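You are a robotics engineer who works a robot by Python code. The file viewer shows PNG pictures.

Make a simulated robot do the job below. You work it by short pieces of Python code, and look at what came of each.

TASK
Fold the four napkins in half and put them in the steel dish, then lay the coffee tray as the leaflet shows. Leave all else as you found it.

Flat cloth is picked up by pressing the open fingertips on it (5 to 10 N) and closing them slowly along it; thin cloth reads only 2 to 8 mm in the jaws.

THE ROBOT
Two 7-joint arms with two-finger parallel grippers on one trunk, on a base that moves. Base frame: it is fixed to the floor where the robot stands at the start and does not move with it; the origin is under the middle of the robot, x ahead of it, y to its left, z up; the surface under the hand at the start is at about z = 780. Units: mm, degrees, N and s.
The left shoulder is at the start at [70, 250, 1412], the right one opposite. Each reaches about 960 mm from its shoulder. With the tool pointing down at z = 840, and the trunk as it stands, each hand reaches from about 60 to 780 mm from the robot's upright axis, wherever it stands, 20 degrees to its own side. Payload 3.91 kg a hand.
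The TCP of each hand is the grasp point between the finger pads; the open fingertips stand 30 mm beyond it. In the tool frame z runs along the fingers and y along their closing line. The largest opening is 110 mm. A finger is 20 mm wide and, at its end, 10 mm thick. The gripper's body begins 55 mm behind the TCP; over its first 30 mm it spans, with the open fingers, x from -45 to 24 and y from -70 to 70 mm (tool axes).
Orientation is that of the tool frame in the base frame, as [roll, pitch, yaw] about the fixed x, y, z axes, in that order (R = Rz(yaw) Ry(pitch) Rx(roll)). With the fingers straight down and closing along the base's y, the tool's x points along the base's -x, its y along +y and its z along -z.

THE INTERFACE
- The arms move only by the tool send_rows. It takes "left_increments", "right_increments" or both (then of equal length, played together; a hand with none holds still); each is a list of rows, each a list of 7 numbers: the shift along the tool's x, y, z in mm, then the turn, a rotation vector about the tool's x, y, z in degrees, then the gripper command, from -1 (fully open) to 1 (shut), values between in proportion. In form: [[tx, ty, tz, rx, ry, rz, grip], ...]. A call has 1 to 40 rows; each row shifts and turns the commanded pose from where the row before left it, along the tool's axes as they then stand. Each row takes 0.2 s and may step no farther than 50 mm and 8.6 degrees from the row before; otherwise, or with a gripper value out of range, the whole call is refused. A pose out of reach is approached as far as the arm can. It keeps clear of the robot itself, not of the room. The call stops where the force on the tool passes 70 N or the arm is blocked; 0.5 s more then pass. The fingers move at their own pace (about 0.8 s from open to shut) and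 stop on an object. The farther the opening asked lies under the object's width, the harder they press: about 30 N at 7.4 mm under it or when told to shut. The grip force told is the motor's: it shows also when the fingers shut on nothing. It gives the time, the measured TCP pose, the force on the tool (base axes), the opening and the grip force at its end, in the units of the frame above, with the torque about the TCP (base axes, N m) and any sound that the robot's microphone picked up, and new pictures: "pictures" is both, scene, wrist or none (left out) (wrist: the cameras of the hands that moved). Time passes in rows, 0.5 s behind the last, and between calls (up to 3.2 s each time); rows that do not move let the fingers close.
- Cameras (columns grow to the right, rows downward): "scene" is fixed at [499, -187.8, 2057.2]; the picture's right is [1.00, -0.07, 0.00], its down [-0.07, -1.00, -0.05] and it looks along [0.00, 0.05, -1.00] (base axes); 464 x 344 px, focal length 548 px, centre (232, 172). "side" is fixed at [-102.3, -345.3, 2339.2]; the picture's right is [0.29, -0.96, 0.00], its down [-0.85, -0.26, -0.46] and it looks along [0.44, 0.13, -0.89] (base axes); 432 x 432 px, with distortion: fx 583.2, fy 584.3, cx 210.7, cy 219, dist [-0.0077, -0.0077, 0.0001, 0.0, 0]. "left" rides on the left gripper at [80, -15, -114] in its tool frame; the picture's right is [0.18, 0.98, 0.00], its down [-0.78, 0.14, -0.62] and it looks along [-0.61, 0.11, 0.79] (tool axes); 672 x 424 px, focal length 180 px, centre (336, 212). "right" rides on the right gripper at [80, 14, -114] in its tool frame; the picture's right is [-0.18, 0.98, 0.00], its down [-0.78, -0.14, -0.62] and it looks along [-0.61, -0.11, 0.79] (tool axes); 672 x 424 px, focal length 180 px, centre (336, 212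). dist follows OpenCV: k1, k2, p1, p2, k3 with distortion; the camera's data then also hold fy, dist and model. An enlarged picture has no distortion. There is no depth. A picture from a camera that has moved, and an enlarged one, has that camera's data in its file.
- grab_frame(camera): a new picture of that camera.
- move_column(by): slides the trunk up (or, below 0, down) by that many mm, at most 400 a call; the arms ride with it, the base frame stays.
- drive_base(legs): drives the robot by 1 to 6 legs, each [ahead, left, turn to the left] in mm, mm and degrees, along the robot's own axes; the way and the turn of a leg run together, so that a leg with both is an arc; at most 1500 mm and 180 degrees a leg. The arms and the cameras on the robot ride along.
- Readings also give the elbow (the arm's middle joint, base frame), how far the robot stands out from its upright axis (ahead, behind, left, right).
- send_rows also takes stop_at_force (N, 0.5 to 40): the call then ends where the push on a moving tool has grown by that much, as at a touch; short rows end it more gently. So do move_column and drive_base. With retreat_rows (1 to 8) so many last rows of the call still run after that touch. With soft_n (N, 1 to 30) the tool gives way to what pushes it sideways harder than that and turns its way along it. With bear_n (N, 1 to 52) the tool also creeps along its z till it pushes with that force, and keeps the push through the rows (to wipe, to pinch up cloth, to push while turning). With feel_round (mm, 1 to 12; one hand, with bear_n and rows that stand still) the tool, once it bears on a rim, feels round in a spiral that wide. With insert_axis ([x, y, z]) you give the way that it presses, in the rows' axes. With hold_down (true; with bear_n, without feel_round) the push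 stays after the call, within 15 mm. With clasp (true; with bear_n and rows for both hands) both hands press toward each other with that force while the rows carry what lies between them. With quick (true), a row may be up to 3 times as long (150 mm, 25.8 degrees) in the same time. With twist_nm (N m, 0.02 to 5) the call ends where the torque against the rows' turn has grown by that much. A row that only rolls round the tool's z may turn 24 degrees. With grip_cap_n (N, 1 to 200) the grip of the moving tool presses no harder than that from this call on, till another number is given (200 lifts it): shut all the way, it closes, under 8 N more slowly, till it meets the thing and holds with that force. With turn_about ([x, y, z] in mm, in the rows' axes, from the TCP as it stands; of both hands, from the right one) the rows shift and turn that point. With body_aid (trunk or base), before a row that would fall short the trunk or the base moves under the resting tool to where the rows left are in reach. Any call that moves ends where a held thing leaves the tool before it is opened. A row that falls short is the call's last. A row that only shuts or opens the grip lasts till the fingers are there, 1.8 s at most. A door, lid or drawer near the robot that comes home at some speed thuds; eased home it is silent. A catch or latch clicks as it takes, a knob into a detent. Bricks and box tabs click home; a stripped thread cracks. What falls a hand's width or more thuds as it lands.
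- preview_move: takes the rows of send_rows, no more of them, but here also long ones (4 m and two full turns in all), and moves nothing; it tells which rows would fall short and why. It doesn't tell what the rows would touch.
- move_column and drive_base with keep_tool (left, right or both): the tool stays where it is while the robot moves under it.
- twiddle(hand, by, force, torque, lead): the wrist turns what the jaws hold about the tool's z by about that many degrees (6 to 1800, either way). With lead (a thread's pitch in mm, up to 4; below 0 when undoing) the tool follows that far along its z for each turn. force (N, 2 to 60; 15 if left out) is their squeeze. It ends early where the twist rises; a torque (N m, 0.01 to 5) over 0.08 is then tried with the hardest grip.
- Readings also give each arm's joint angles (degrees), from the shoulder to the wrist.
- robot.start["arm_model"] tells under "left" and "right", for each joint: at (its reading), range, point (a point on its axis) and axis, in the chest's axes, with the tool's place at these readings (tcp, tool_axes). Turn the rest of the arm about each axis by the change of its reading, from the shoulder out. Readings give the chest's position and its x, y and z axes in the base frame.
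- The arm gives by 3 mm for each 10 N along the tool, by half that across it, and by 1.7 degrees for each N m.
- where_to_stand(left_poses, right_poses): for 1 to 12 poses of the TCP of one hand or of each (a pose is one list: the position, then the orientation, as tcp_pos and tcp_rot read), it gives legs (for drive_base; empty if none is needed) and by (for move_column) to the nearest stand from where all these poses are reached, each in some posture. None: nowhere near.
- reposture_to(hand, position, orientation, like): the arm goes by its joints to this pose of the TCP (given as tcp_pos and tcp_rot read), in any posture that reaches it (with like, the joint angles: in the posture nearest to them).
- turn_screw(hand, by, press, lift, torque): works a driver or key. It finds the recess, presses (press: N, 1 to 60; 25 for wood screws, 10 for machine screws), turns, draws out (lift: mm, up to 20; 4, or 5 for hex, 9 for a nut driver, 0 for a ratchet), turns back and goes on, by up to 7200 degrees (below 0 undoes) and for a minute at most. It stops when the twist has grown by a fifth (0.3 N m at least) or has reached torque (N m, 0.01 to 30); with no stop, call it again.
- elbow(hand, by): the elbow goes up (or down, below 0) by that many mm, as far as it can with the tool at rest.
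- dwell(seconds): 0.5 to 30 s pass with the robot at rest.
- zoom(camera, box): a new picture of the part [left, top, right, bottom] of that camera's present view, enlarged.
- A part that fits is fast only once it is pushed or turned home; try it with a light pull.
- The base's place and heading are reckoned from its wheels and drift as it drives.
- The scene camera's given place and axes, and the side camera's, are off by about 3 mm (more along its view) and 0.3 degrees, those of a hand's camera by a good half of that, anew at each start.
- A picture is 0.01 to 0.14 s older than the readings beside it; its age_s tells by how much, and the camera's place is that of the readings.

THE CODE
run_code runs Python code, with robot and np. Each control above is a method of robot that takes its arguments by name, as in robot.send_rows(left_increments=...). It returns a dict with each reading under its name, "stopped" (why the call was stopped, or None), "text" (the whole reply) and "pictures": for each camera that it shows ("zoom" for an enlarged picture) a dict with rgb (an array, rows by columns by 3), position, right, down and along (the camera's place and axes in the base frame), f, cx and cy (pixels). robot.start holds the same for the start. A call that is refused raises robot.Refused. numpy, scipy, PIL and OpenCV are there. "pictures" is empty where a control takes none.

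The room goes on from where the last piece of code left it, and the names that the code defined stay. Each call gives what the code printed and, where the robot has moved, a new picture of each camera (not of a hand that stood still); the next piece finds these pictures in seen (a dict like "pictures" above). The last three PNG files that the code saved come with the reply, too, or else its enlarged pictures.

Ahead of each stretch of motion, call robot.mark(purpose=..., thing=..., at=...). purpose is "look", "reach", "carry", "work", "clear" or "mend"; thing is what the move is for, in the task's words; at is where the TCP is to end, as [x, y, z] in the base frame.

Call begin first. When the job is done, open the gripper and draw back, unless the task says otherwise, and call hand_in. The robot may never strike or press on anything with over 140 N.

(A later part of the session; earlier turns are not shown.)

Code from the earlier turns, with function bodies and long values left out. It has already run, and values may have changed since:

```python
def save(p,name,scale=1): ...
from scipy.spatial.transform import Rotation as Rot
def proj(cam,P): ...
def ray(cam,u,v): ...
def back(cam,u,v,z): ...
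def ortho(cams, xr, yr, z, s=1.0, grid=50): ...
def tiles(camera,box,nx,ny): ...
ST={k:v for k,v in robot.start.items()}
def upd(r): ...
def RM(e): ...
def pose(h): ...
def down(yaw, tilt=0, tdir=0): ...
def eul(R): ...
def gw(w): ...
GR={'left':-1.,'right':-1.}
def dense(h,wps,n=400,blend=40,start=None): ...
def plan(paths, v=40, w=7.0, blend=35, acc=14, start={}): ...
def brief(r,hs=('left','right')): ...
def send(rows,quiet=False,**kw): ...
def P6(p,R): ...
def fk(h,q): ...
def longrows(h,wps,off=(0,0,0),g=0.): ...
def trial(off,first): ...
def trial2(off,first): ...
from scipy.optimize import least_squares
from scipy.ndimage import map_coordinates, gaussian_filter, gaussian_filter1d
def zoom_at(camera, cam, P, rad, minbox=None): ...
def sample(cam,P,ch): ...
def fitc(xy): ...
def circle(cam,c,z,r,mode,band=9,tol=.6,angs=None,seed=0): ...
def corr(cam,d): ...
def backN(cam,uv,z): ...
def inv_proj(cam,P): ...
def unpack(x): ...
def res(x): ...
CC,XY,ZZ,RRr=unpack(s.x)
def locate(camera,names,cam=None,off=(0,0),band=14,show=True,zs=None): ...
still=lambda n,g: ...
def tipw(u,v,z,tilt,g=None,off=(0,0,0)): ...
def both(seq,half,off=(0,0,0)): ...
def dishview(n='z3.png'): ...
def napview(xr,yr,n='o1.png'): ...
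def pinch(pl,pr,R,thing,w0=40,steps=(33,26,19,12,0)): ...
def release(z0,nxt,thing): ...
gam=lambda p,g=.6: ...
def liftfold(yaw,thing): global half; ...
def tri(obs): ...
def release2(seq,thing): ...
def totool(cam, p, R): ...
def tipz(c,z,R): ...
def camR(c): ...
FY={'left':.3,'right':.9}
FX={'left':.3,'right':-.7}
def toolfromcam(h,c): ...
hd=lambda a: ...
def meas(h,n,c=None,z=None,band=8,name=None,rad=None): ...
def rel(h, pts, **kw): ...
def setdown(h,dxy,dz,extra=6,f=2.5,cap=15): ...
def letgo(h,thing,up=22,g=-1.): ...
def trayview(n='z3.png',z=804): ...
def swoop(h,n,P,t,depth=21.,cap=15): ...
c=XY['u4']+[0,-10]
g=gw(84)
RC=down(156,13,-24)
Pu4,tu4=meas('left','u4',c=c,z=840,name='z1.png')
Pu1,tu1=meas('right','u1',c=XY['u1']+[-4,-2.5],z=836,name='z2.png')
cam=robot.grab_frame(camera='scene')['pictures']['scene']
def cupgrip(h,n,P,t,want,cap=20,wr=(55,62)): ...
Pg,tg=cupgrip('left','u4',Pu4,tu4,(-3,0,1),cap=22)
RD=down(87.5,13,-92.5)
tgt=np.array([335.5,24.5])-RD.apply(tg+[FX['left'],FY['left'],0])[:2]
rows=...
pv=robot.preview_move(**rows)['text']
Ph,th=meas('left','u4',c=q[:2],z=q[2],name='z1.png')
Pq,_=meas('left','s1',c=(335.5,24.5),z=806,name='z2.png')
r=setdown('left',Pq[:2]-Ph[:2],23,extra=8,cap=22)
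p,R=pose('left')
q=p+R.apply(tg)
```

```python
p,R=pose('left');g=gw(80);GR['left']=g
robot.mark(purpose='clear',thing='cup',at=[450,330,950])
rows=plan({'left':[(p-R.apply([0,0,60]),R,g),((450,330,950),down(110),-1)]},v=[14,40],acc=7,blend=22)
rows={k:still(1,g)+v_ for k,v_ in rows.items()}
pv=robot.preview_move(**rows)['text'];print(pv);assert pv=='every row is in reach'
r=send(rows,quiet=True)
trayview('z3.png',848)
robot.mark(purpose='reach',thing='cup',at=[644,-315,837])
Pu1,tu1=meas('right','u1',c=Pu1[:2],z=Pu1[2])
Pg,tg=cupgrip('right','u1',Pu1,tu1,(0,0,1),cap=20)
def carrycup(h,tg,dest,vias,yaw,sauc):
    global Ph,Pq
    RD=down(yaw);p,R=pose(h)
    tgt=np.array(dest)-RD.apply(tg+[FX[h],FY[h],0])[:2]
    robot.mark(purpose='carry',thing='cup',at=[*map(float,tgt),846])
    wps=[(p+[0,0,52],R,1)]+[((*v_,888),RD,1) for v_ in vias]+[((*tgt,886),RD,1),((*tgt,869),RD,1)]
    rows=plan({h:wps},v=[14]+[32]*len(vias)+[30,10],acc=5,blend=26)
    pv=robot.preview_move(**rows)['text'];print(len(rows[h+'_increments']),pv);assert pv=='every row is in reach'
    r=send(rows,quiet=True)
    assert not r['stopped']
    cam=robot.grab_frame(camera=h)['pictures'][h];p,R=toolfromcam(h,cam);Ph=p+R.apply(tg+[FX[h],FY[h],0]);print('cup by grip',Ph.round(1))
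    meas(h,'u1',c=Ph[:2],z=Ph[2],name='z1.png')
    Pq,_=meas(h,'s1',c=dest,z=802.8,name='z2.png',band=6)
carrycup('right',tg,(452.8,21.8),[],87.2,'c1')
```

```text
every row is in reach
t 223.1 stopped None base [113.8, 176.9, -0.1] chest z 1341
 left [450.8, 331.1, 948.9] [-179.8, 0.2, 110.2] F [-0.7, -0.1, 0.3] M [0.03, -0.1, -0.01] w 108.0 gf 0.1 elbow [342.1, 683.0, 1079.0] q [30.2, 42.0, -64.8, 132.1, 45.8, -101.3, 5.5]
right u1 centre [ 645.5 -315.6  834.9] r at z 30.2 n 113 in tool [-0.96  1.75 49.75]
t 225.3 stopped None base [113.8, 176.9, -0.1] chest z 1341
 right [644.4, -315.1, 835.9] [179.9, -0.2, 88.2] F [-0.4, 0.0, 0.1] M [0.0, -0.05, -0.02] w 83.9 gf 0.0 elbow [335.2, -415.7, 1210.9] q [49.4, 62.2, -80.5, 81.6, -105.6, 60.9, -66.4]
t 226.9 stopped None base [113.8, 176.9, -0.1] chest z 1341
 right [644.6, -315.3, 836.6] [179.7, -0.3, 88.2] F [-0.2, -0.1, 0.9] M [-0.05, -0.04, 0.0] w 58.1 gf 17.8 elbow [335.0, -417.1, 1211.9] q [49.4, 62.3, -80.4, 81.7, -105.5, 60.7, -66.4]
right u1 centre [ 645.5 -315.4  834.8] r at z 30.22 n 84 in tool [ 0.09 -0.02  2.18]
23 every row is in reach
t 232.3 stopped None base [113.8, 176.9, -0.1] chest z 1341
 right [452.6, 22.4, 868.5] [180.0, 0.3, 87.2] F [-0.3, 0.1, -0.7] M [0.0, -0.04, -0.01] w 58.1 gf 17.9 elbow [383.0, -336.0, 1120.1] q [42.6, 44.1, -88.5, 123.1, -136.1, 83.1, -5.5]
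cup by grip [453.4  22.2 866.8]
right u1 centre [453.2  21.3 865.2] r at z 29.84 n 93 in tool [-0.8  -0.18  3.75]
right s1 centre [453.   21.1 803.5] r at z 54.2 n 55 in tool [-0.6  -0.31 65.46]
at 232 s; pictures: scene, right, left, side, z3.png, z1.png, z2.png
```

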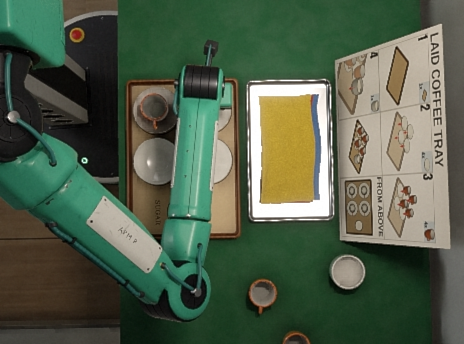

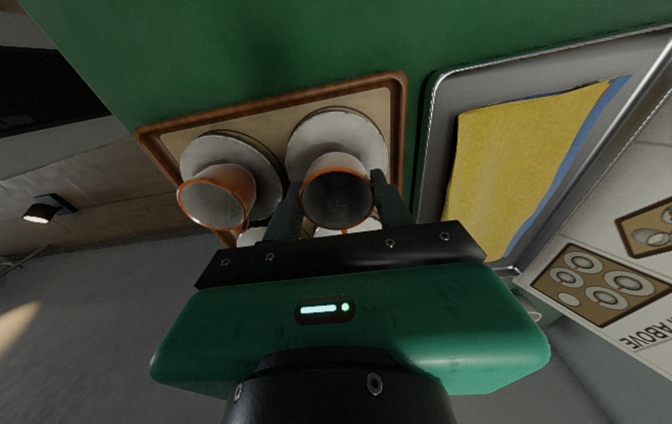

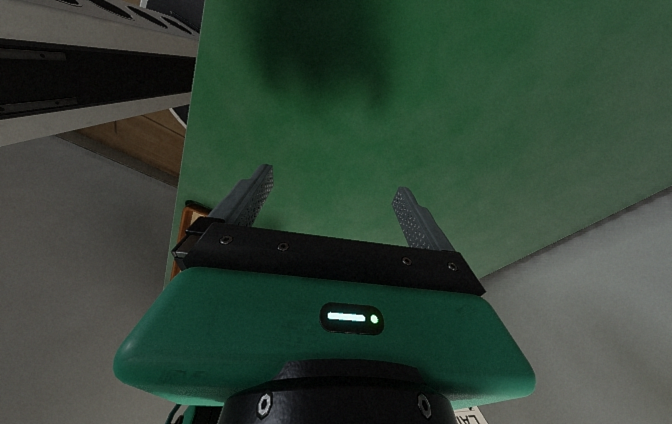

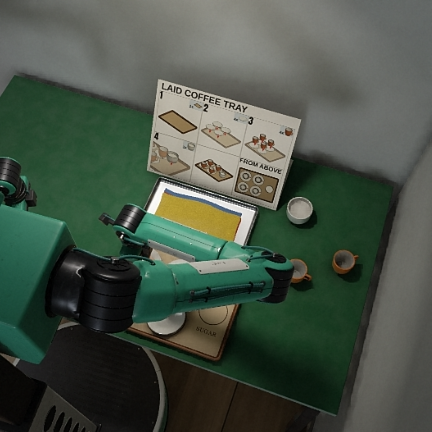

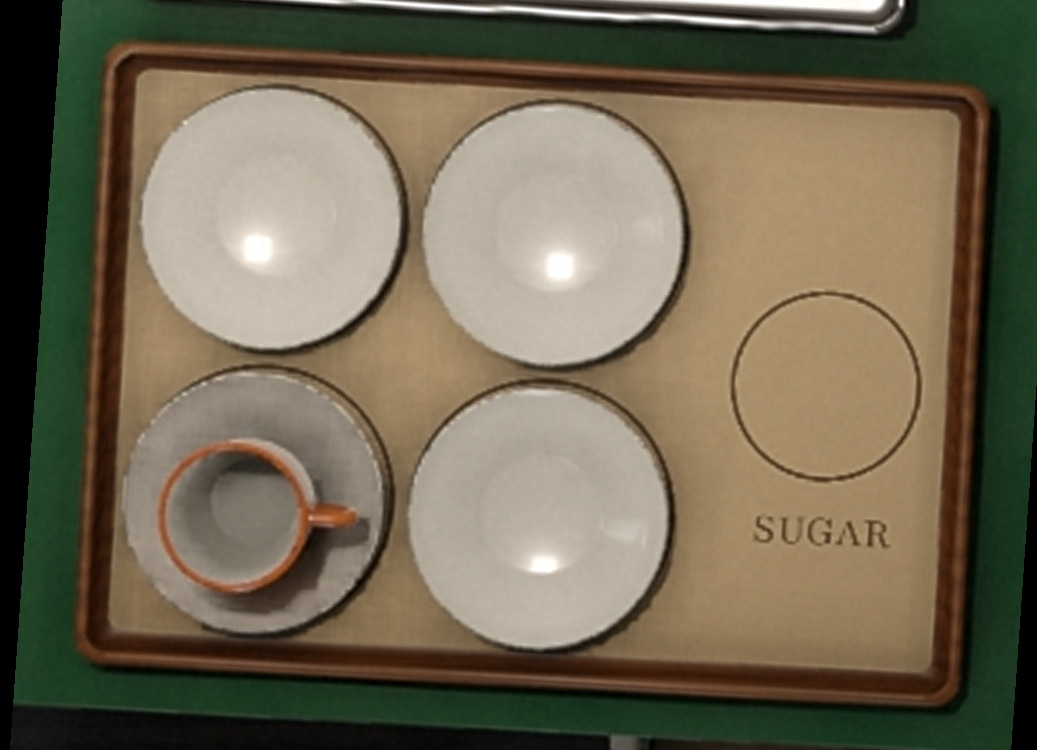

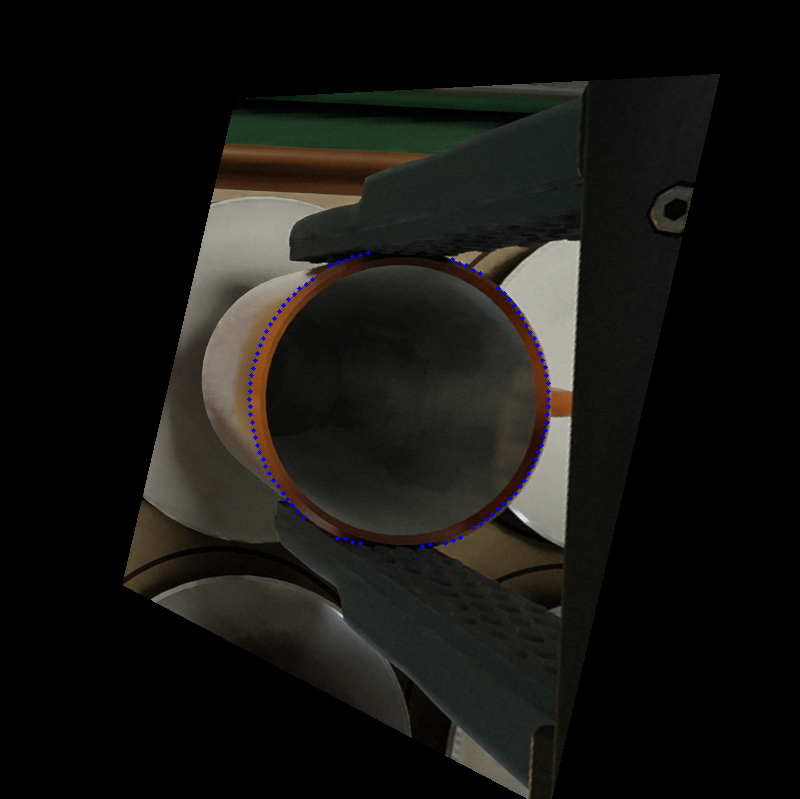

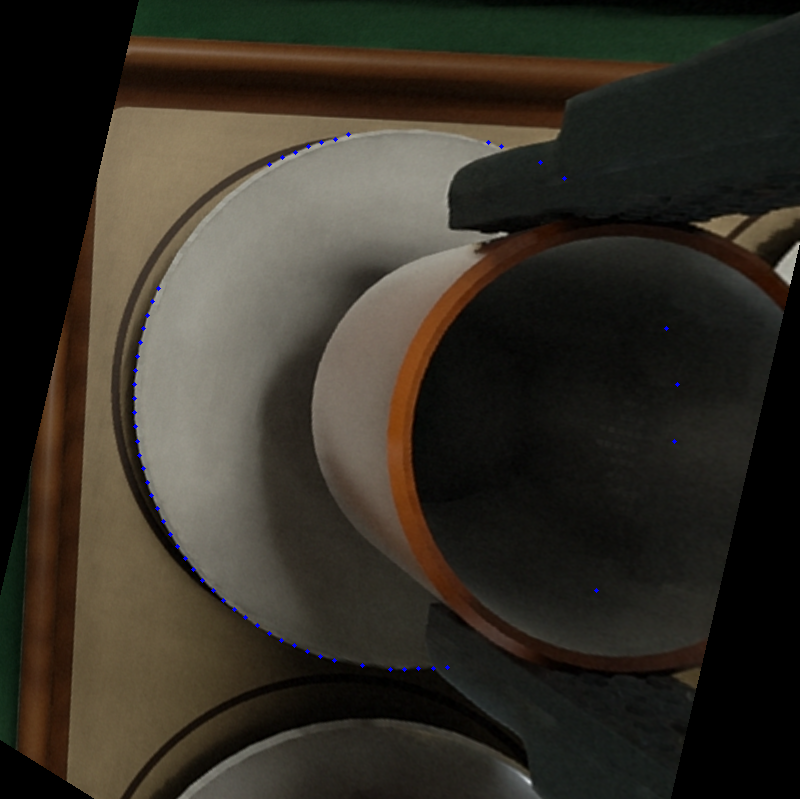

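```python
def cupdown_next(h,nxt,c,yaw,vias,thing='cup',opening=84,hz=884):
    r=setdown(h,Pq[:2]-Ph[:2],Ph[2]-845,extra=8,cap=20)
    assert r['stopped'] and abs(pose(h)[0][2]-846.5)<4
    p,R=pose(h);g=gw(80);GR[h]=g
    robot.mark(purpose='clear',thing='cup',at=(p+[0,0,46]).tolist())
    rows=plan({h:[(p+[0,0,46],R,g)]},v=15,acc=7)
    r=send({k:still(1,g)+v_ for k,v_ in rows.items()},quiet=True)
    robot.mark(purpose='reach',thing=thing,at=[*map(float,c),836]);g=gw(opening)
    y0=eul(R)[2];n=len(vias)
    rows=plan({h:[((*v_,898),down(y0+(yaw-y0)*(i+1)/(n+.5)),g) for i,v_ in enumerate(vias)]+[((*c,hz),down(yaw),g)]},v=42,blend=60)
    pv=robot.preview_move(**rows)['text'];print(pv);assert pv=='every row is in reach'
    r=send(rows,quiet=True);print(ST['stands out'])
c=XY['u2']+[-3.5,-3.5]
cupdown_next('right','u2',c,82,[(510,-240)])
Pu,tu=meas('right','u2',c=c,z=835,name='z1.png')
trayview('z3.png',848)
```

```text
t 234.5 stopped stopped in row 9 (right hand): the force on the tool changed by as much as was asked; the commanded pose now lies on the row's line, as far along as the tool got base [113.8, 176.9, -0.1] chest z 1341
 right [451.7, 21.5, 847.7] [180.0, 0.3, 87.2] F [-0.1, 0.1, -0.6] M [-0.01, -0.02, -0.01] w 58.1 gf 18.0 elbow [378.0, -332.9, 1113.9] q [41.2, 43.6, -89.3, 120.6, -137.8, 80.9, -6.2]
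t 236.4 stopped None base [113.8, 176.9, -0.1] chest z 1341
 right [452.3, 20.9, 893.7] [-179.9, 0.3, 87.1] F [-0.3, 0.0, 0.0] M [-0.01, -0.04, -0.01] w 80.0 gf 0.1 elbow [385.0, -340.1, 1128.0] q [43.9, 44.9, -87.1, 126.2, -134.0, 85.7, -4.9]
every row is in reach
t 239.9 stopped None base [113.8, 176.9, -0.1] chest z 1341
 right [547.9, -400.0, 882.4] [-179.7, -0.2, 82.3] F [-0.4, 0.0, 0.1] M [0.0, -0.04, -0.01] w 83.1 gf 0.0 elbow [246.0, -461.9, 1282.0] q [46.6, 79.9, -81.4, 92.8, -100.0, 56.5, -67.0]
[500.0, 290.0, 580.0, 700.0]
right u2 centre [ 547.4 -400.7  834.5] r at z 30.16 n 116 in tool [-0.68 -1.38 48.55]
at 240 s; pictures: scene, right, side, z1.png, z3.png
```

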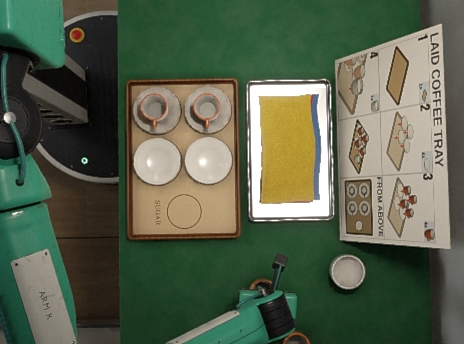

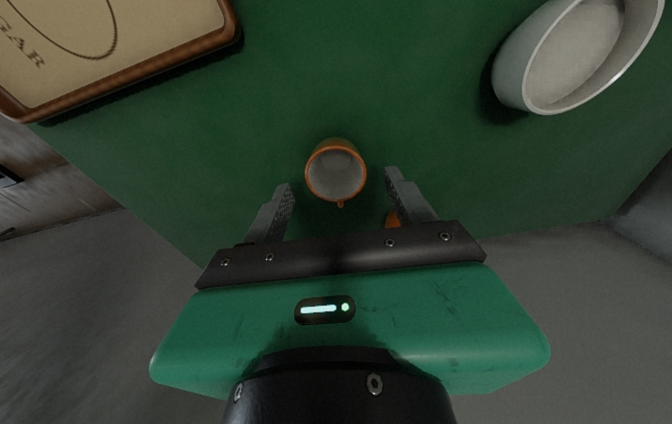

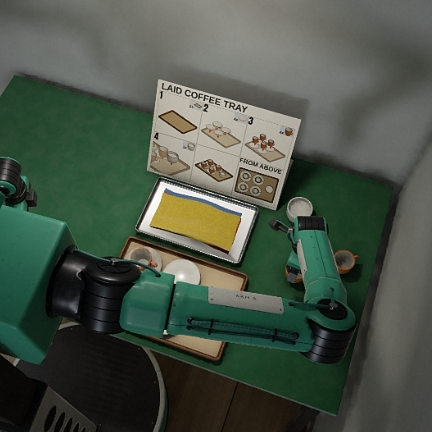

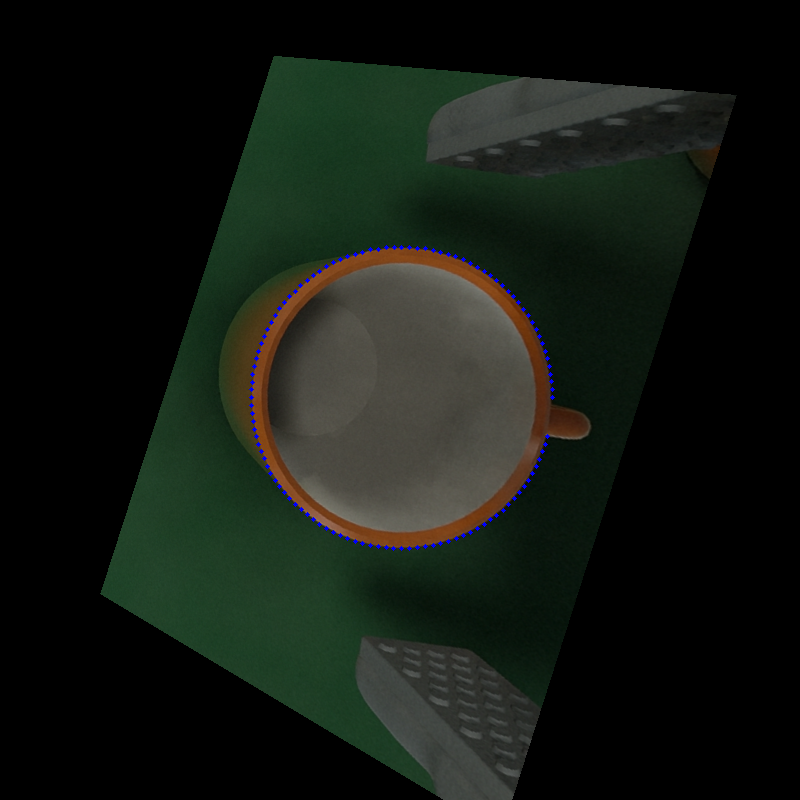

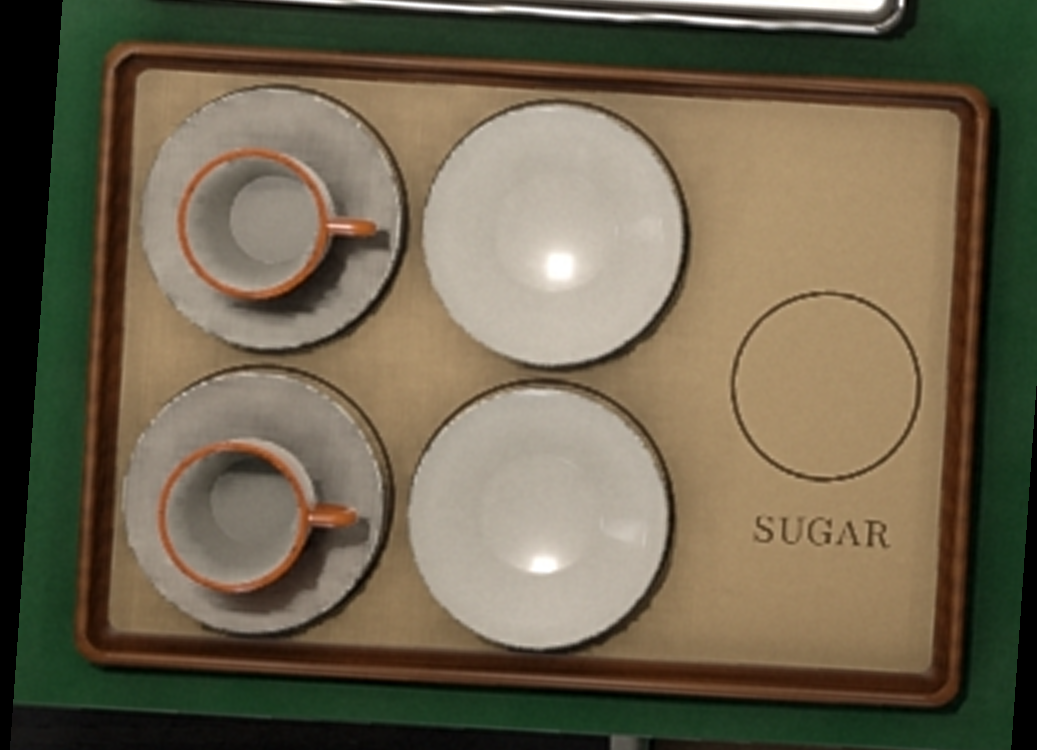

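```python
Pg,tg=cupgrip('right','u2',Pu,tu,(0,0,1),cap=20)
carrycup('right',tg,(445.9,-95.8),[],88.7,'c2')
```

```text
t 241.4 stopped None base [113.8, 176.9, -0.1] chest z 1341
 right [546.1, -400.0, 834.8] [-179.7, -0.2, 82.3] F [-0.2, -0.1, 0.1] M [0.01, -0.03, 0.0] w 83.1 gf 0.1 elbow [259.8, -455.1, 1259.0] q [43.3, 75.9, -82.6, 87.7, -100.9, 51.9, -67.5]
t 242.9 stopped None base [113.8, 176.9, -0.1] chest z 1341
 right [546.0, -399.6, 835.5] [-179.8, 0.1, 82.3] F [0.1, -0.5, 1.3] M [-0.01, -0.02, 0.0] w 58.1 gf 18.0 elbow [259.8, -455.1, 1259.0] q [43.3, 75.9, -82.6, 88.0, -101.4, 52.0, -67.1]
right u2 centre [ 546.8 -400.2  834.3] r at z 30.18 n 75 in tool [-0.27 -0.01  1.46]
20 every row is in reach
t 247.5 stopped None base [113.8, 176.9, -0.1] chest z 1342
 right [445.3, -94.7, 870.3] [179.9, -0.4, 88.6] F [-0.1, 0.0, -0.6] M [0.0, -0.01, -0.01] w 58.1 gf 18.3 elbow [311.0, -418.0, 1190.0] q [40.9, 62.5, -87.3, 126.0, -133.9, 71.5, -18.3]
cup by grip [446.2 -95.3 869. ]
right u1 centre [446.2 -96.6 866.6] r at z 29.63 n 92 in tool [-1.57  0.02  3.85]
right s1 centre [445.8 -96.  802.9] r at z 54.01 n 44 in tool [-1.21 -0.39 67.52]
at 248 s; pictures: scene, right, side, z1.png, z2.png
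```

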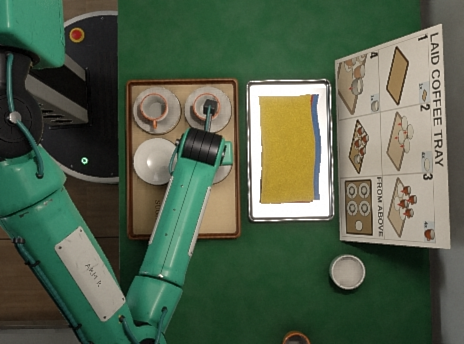

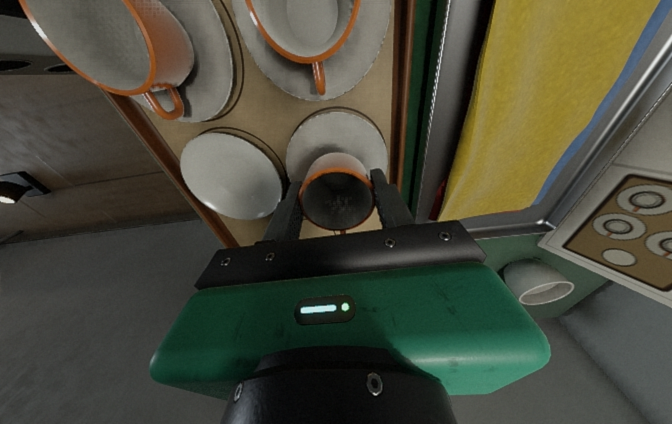

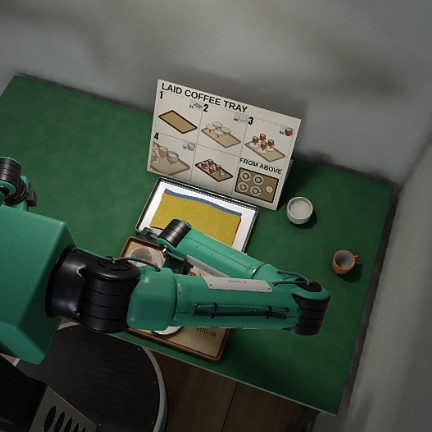

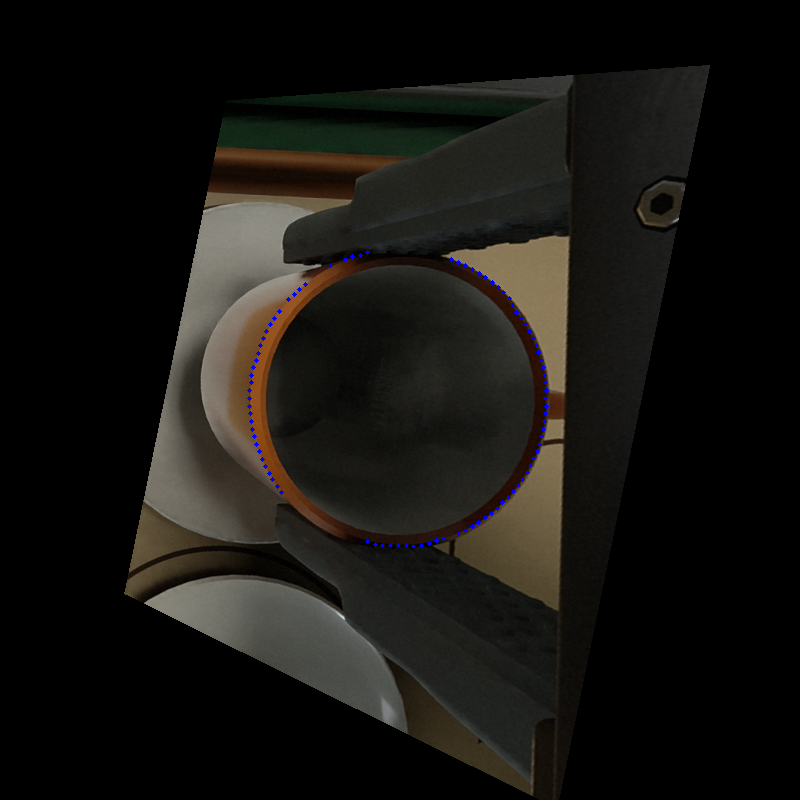

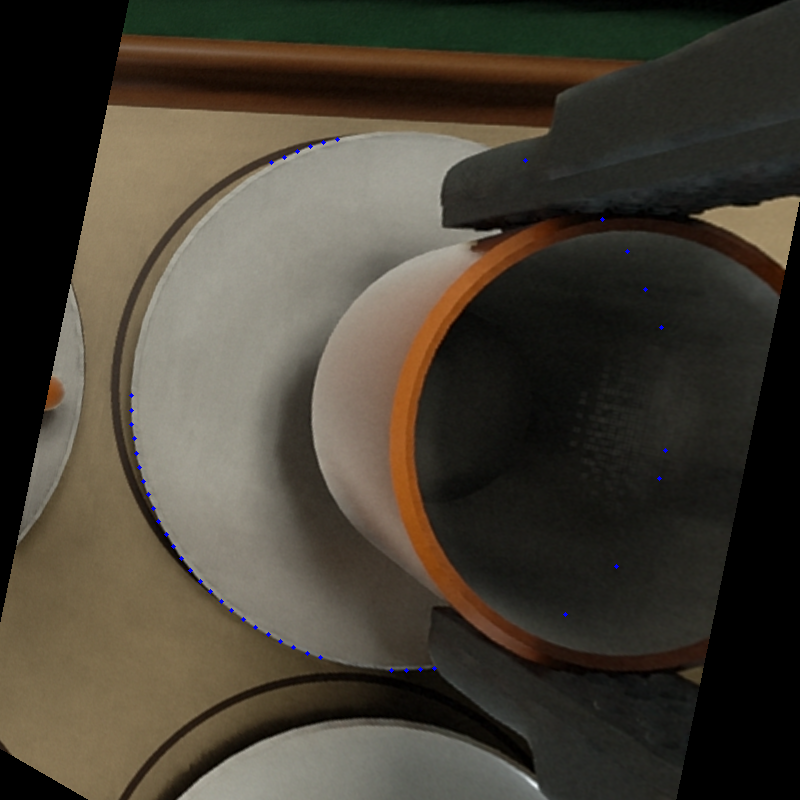

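```python
c=XY['u3']+[-3.5,-4]
cupdown_next('right','u3',c,129,[(540,-330)])
Pu,tu=meas('right','u3',c=c,z=834.5,name='z1.png')
trayview('z3.png',848)
```

```text
t 249.9 stopped stopped in row 10 (right hand): the force on the tool changed by as much as was asked; the commanded pose now lies on the row's line, as far along as the tool got base [113.8, 176.9, -0.1] chest z 1342
 right [444.5, -96.3, 846.5] [179.9, -0.4, 88.6] F [-0.1, -0.2, -0.4] M [0.02, -0.03, 0.0] w 58.1 gf 17.7 elbow [311.0, -413.1, 1180.0] q [39.1, 61.3, -87.9, 123.1, -135.8, 69.3, -18.6]
t 251.7 stopped None base [113.8, 176.9, -0.1] chest z 1342
 right [445.2, -95.7, 891.9] [179.9, -0.4, 88.6] F [-0.2, 0.1, -0.3] M [-0.02, -0.02, -0.01] w 80.3 gf 0.1 elbow [308.9, -422.1, 1198.1] q [41.8, 63.9, -85.7, 128.7, -132.0, 73.6, -18.4]
every row is in reach
t 255.1 stopped None base [113.8, 176.9, -0.1] chest z 1342
 right [611.9, -521.8, 885.5] [180.0, 0.3, 128.9] F [-0.2, 0.2, 0.1] M [-0.03, -0.03, -0.01] w 83.5 gf 0.0 elbow [292.0, -445.8, 1256.1] q [51.0, 72.0, -79.2, 63.8, -88.9, 60.8, -138.4]
[560.0, 290.0, 580.0, 760.0]
right u3 centre [ 612.7 -521.7  833.8] r at z 30.11 n 105 in tool [ 0.23 -0.13 51.89]
at 255 s; pictures: scene, right, side, z1.png, z3.png
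```

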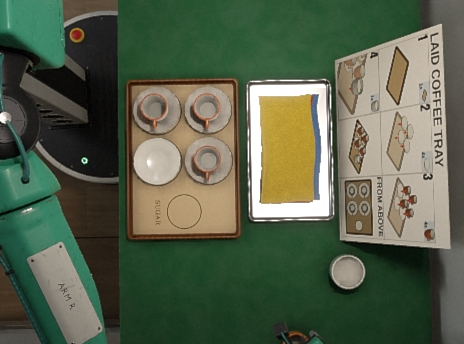

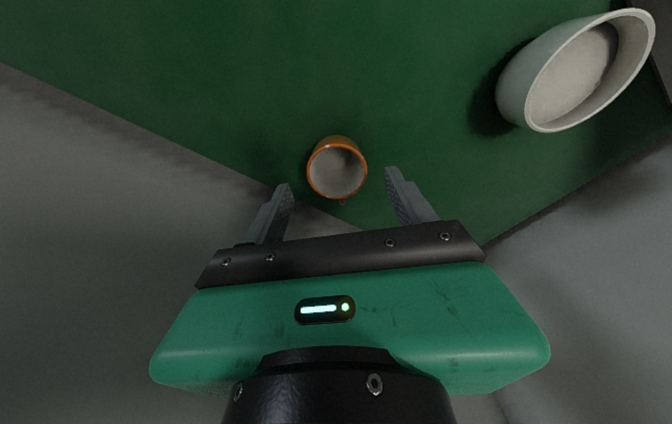

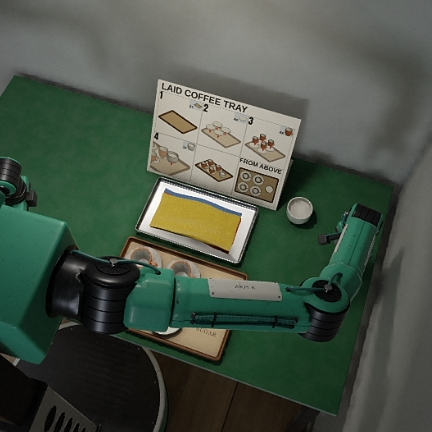

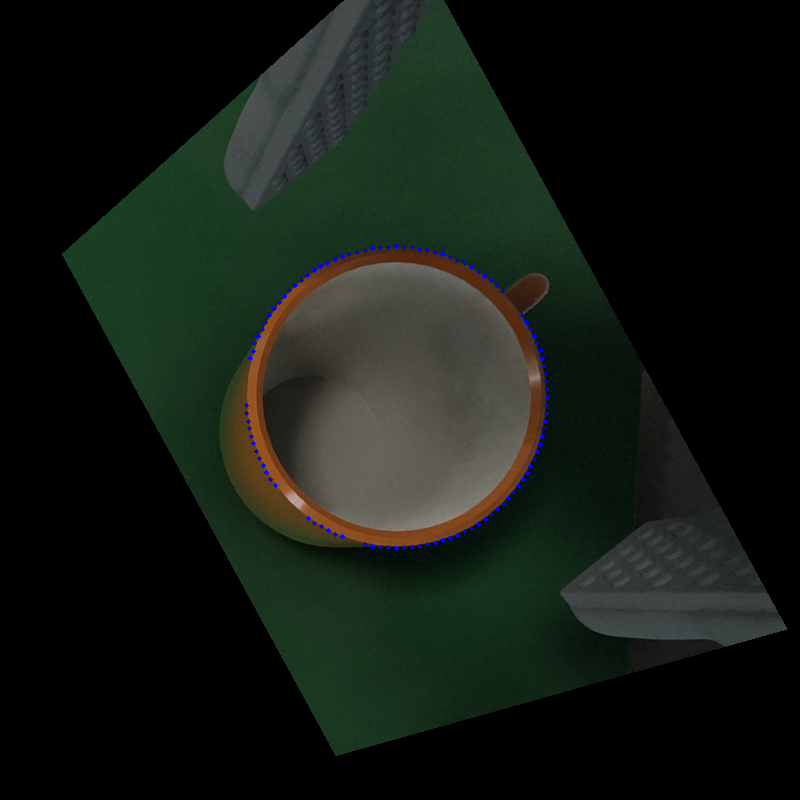

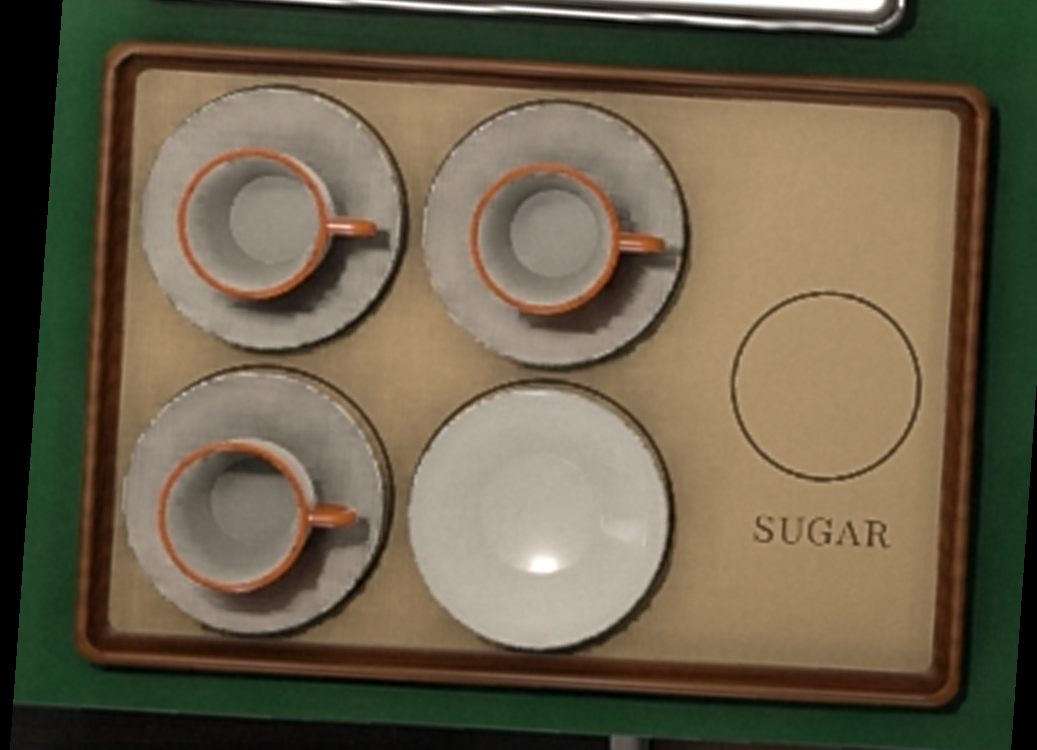

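```python
Pg,tg=cupgrip('right','u3',Pu,tu,(0,0,1),cap=20)
carrycup('right',tg,(328.0,-89.2),[(345,-250)],87.6,'c4')
```

```text
t 256.7 stopped None base [113.8, 176.9, -0.1] chest z 1342
 right [612.0, -522.1, 834.6] [179.9, 0.3, 128.9] F [-0.3, -0.1, 0.1] M [0.01, -0.05, 0.0] w 83.5 gf 0.1 elbow [308.8, -432.0, 1226.9] q [47.4, 67.0, -79.3, 56.7, -87.4, 56.7, -141.5]
t 257.9 stopped None base [113.8, 176.9, -0.1] chest z 1342
 right [612.0, -521.9, 834.2] [-180.0, -0.1, 128.8] F [-0.3, 0.0, 0.1] M [-0.01, -0.04, 0.0] w 58.1 gf 17.9 elbow [310.0, -432.1, 1227.0] q [47.4, 66.8, -79.3, 56.4, -87.2, 57.0, -141.7]
right u3 centre [ 613.  -522.   833.4] r at z 30.14 n 67 in tool [-0.2  -0.32  0.91]
27 every row is in reach
t 263.6 stopped None base [113.8, 176.9, -0.1] chest z 1342
 right [325.8, -89.0, 866.9] [-180.0, 0.1, 87.9] F [-0.3, 0.2, -0.6] M [-0.03, -0.04, 0.0] w 57.7 gf 17.7 elbow [271.9, -430.0, 1190.0] q [32.1, 66.4, -95.7, 137.2, -151.7, 71.9, -4.9]
cup by grip [326.4 -89.4 866.4]
right u1 centre [325.7 -94.8 862.1] r at z 29.15 n 72 in tool [-5.55 -0.82  5.22]
right s1 centre [328.1 -89.4 802.9] r at z 54.0 n 50 in tool [ 0.11  1.42 64.41]
at 264 s; pictures: scene, right, side, z1.png, z2.png
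```

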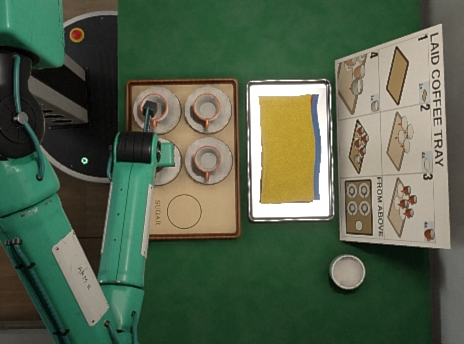

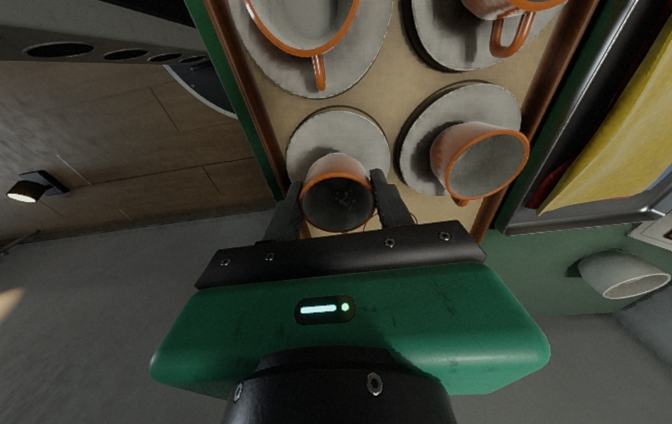

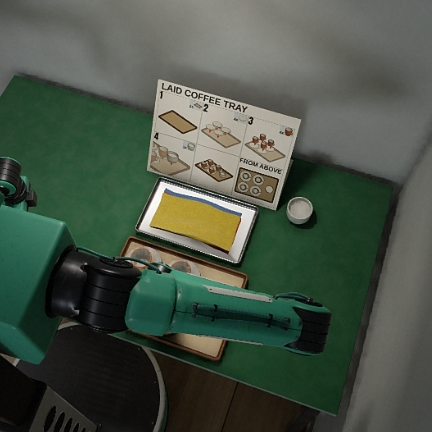

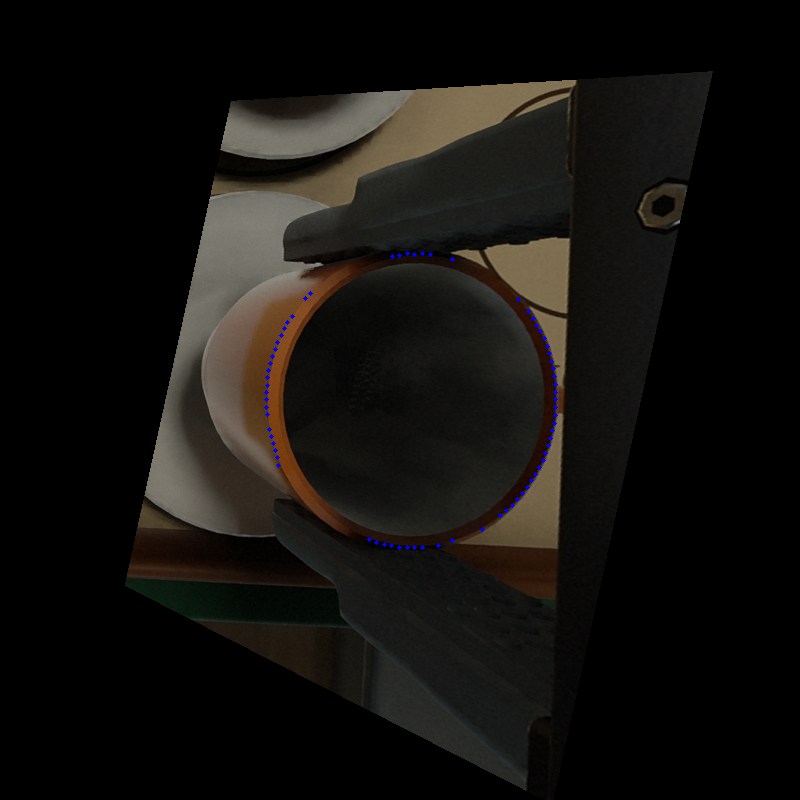

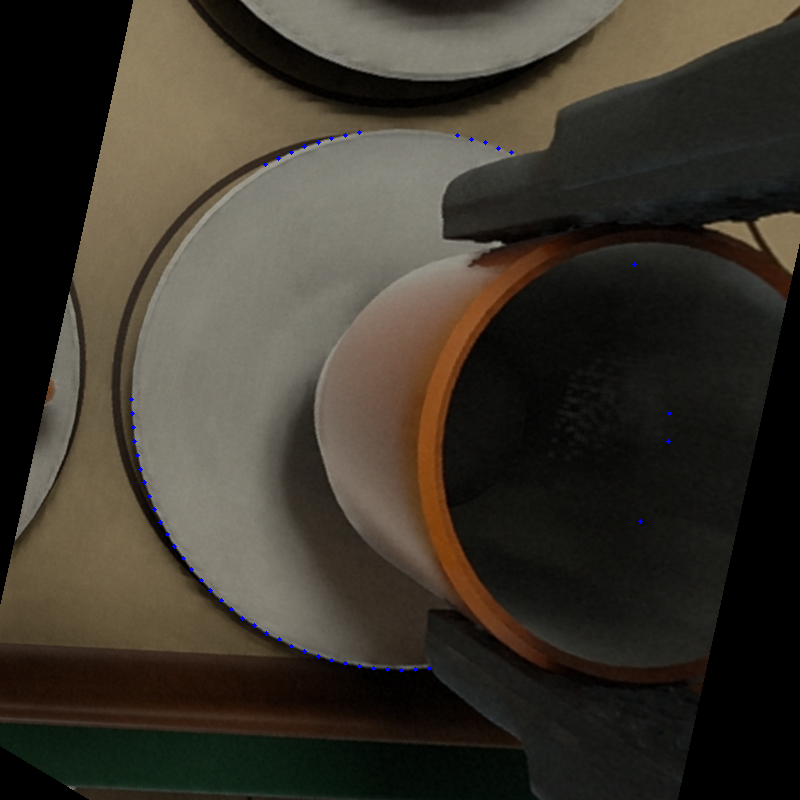

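```python
cam=robot.grab_frame(camera='right')['pictures']['right'];z_=zoom_at('right',cam,Ph+[0,6,0],48)
rgb=z_['rgb'].astype(float);ch=gaussian_filter((rgb[...,0]-rgb[...,1])/(rgb.sum(2)+20),1)
a=np.radians(np.arange(0,360,3));rr=np.arange(22,30,.05);c=Ph[:2]+[0,-2.7]
P=np.stack([c[0]+np.cos(a)[:,None]*rr,c[1]+np.sin(a)[:,None]*rr,np.full((len(a),len(rr)),Ph[2])],-1)
v=gaussian_filter1d(np.nan_to_num(sample(z_,P,ch)),3,axis=1);k=np.gradient(v,axis=1).argmax(1);E=P[np.arange(len(a)),k]
C=np.array(z_['position']);D=E-C
for rad in(26.7,27.,27.3):
    def rs(x):
        n=np.array([x[3],x[4],1.]);n/=np.linalg.norm(n);Q=C+D*(((x[:3]-C)@n)/(D@n))[:,None]
        return np.linalg.norm(Q-x[:3],axis=1)-rad
    s=least_squares(rs,np.r_[c,Ph[2],0,0],loss='soft_l1',f_scale=.15);n=np.r_[s.x[3:],1];n/=np.linalg.norm(n)
    print(rad,s.x[:3].round(1),np.degrees(s.x[3:]).round(1),'foot',(s.x[:3]-55*n).round(1),np.median(abs(s.fun)).round(2))
save(gam(z_,.7),'z1.png',1.5)
```

```text
26.7 [326.8 -90.7 869.4] [-0.6 -4.1] foot [327.4 -86.8 814.5] 0.06
27.0 [326.6 -91.6 868.1] [-0.6 -4.1] foot [327.2 -87.7 813.2] 0.06
27.3 [326.5 -92.5 866.9] [-0.6 -4.1] foot [327.  -88.6 812. ] 0.06
at 264 s; pictures: z1.png
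```

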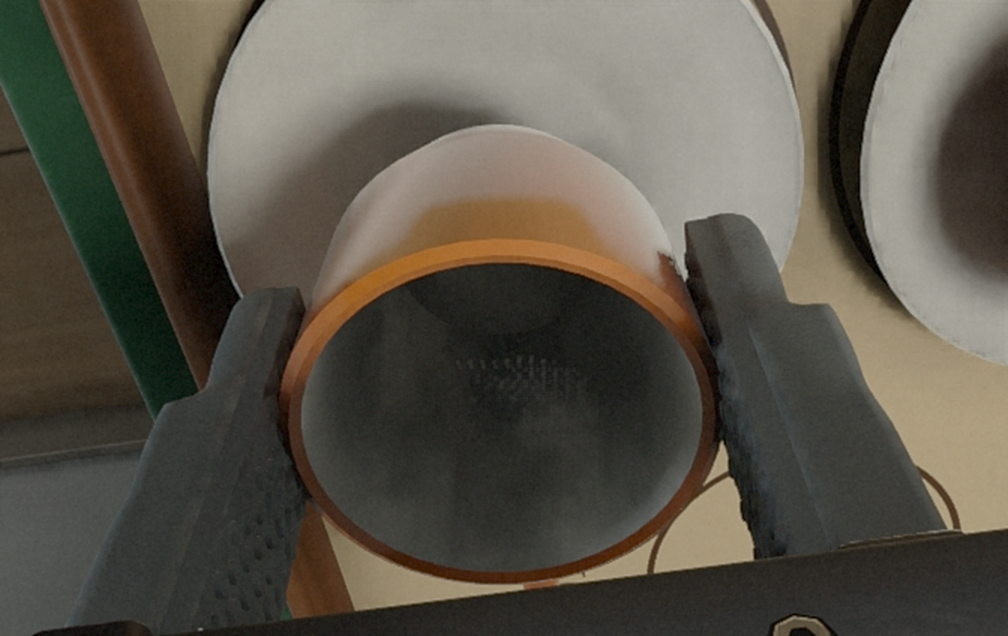

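```python
p,R=pose('right');foot=np.array([327.,-88.7,812.]);Q=Rot.from_rotvec(np.radians([-4.1,.5,0]))
p2=foot+Q.apply(p-foot)+np.r_[Pq[:2]-foot[:2],0];R2=Q*R;dz=21
rows=plan({'right':[(p2-[0,0,dz*.55],R2,1),(p2-[0,0,dz-3],R2,1),(p2-[0,0,dz+8],R2,1)]},v=[5,4,1.3],w=2,acc=3,blend=3)
pv=robot.preview_move(**rows)['text'];print(pv);assert pv=='every row is in reach'
r=send(rows,quiet=True,stop_at_force=2.5)
save(gam(robot.zoom(camera='right',box=[270,95,410,240])['pictures']['zoom'],.7),'z1.png',1.5)
```

```text
every row is in reach
t 266.3 stopped stopped in row 11 (right hand): the force on the tool changed by as much as was asked; the commanded pose now lies on the row's line, as far along as the tool got base [113.8, 176.9, -0.1] chest z 1342
 right [327.2, -85.8, 844.9] [-179.7, 4.2, 87.9] F [-0.2, -0.1, -0.2] M [0.0, -0.03, -0.01] w 57.7 gf 17.6 elbow [283.1, -416.1, 1165.0] q [31.2, 62.0, -96.2, 133.7, -153.0, 76.4, -3.6]
at 266 s; pictures: scene, right, side, z1.png
```

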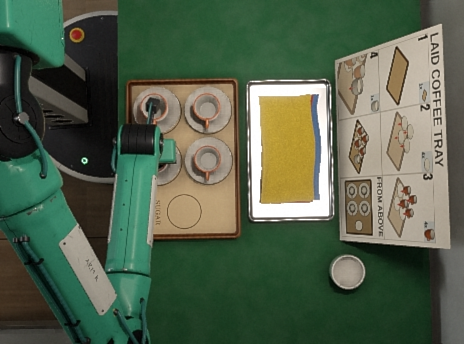

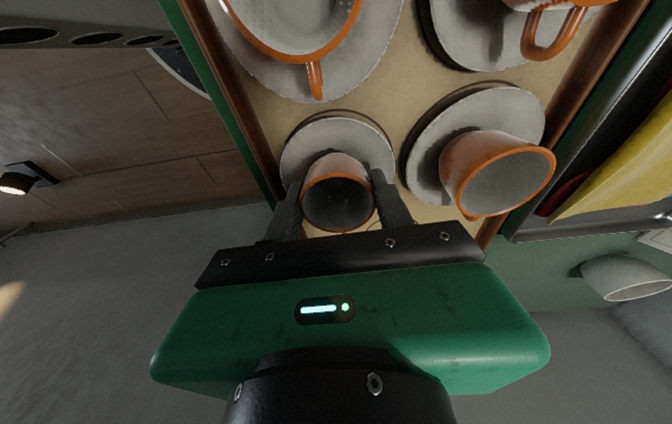

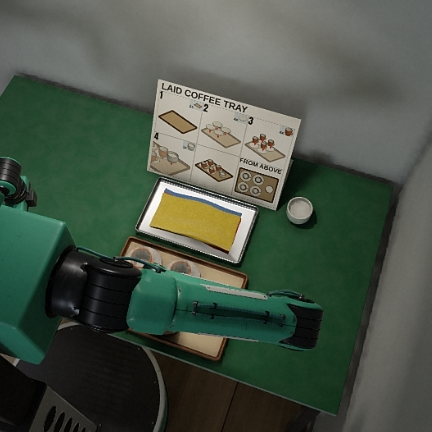

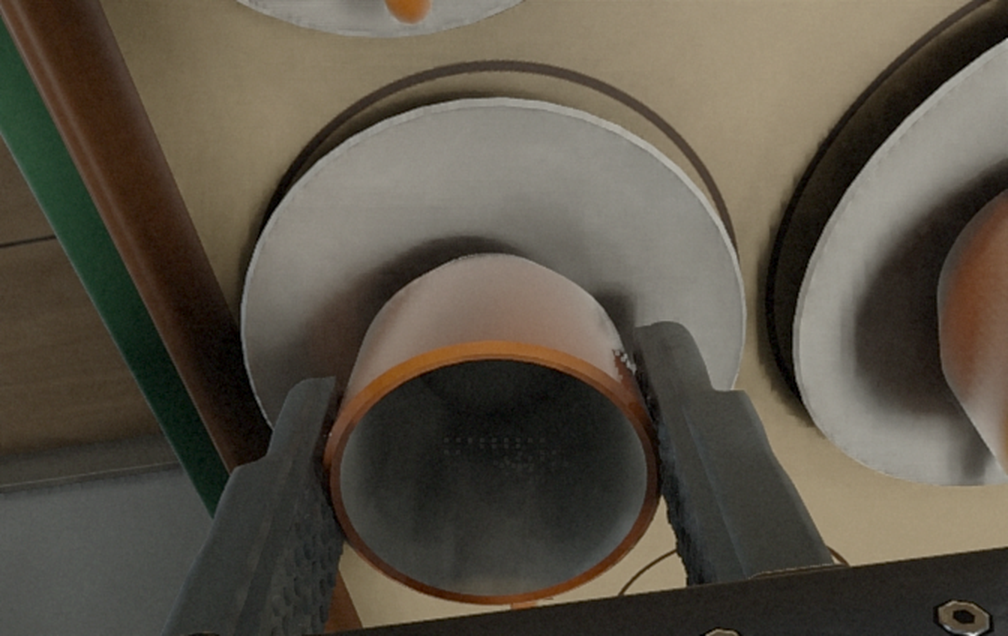

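```python
h='right';p,R=pose(h);g=gw(80);GR[h]=g
robot.mark(purpose='clear',thing='cup',at=(p+[0,0,46]).tolist())
rows=plan({h:[(p+[0,0,46],R,g)]},v=15,acc=7);rows={k:still(1,g)+v_ for k,v_ in rows.items()}
pv=robot.preview_move(**rows)['text'];print(pv);assert pv=='every row is in reach'
r=send(rows,quiet=True)
c=XY['b']+[-3,-4];g=gw(98)
robot.mark(purpose='reach',thing='sugar bowl',at=[*map(float,c),830])
rows=plan({h:[((430,-230,896),down(87),g),((*c,880),down(87),g)]},v=42,blend=80)
pv=robot.preview_move(**rows)['text'];print(pv);assert pv=='every row is in reach'
r=send(rows,quiet=True)
Pb,tb=meas('right','b',c=c,z=830.5,name='z1.png',band=5)
trayview('z3.png',848)
```

```text
every row is in reach
t 268.9 stopped None base [113.8, 176.9, -0.1] chest z 1342
 right [327.1, -85.4, 889.7] [-179.6, 4.2, 88.0] F [-0.4, 0.0, 0.1] M [-0.01, -0.05, 0.0] w 80.0 gf 0.0 elbow [282.0, -424.0, 1183.0] q [33.3, 64.5, -94.2, 140.2, -149.6, 80.8, -3.6]
every row is in reach
t 272.5 stopped None base [113.8, 176.9, -0.1] chest z 1342
 right [739.2, -369.4, 882.0] [180.0, 0.3, 86.7] F [-0.6, 0.3, -0.1] M [-0.05, -0.11, 0.0] w 97.9 gf 0.0 elbow [391.9, -385.1, 1212.9] q [57.8, 54.1, -77.8, 60.5, -99.8, 68.5, -80.4]
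right b centre [ 740.4 -367.9  831.4] r at z 37.2 n 118 in tool [ 1.97  0.35 50.8 ]
at 272 s; pictures: scene, right, side, z1.png, z3.png
```

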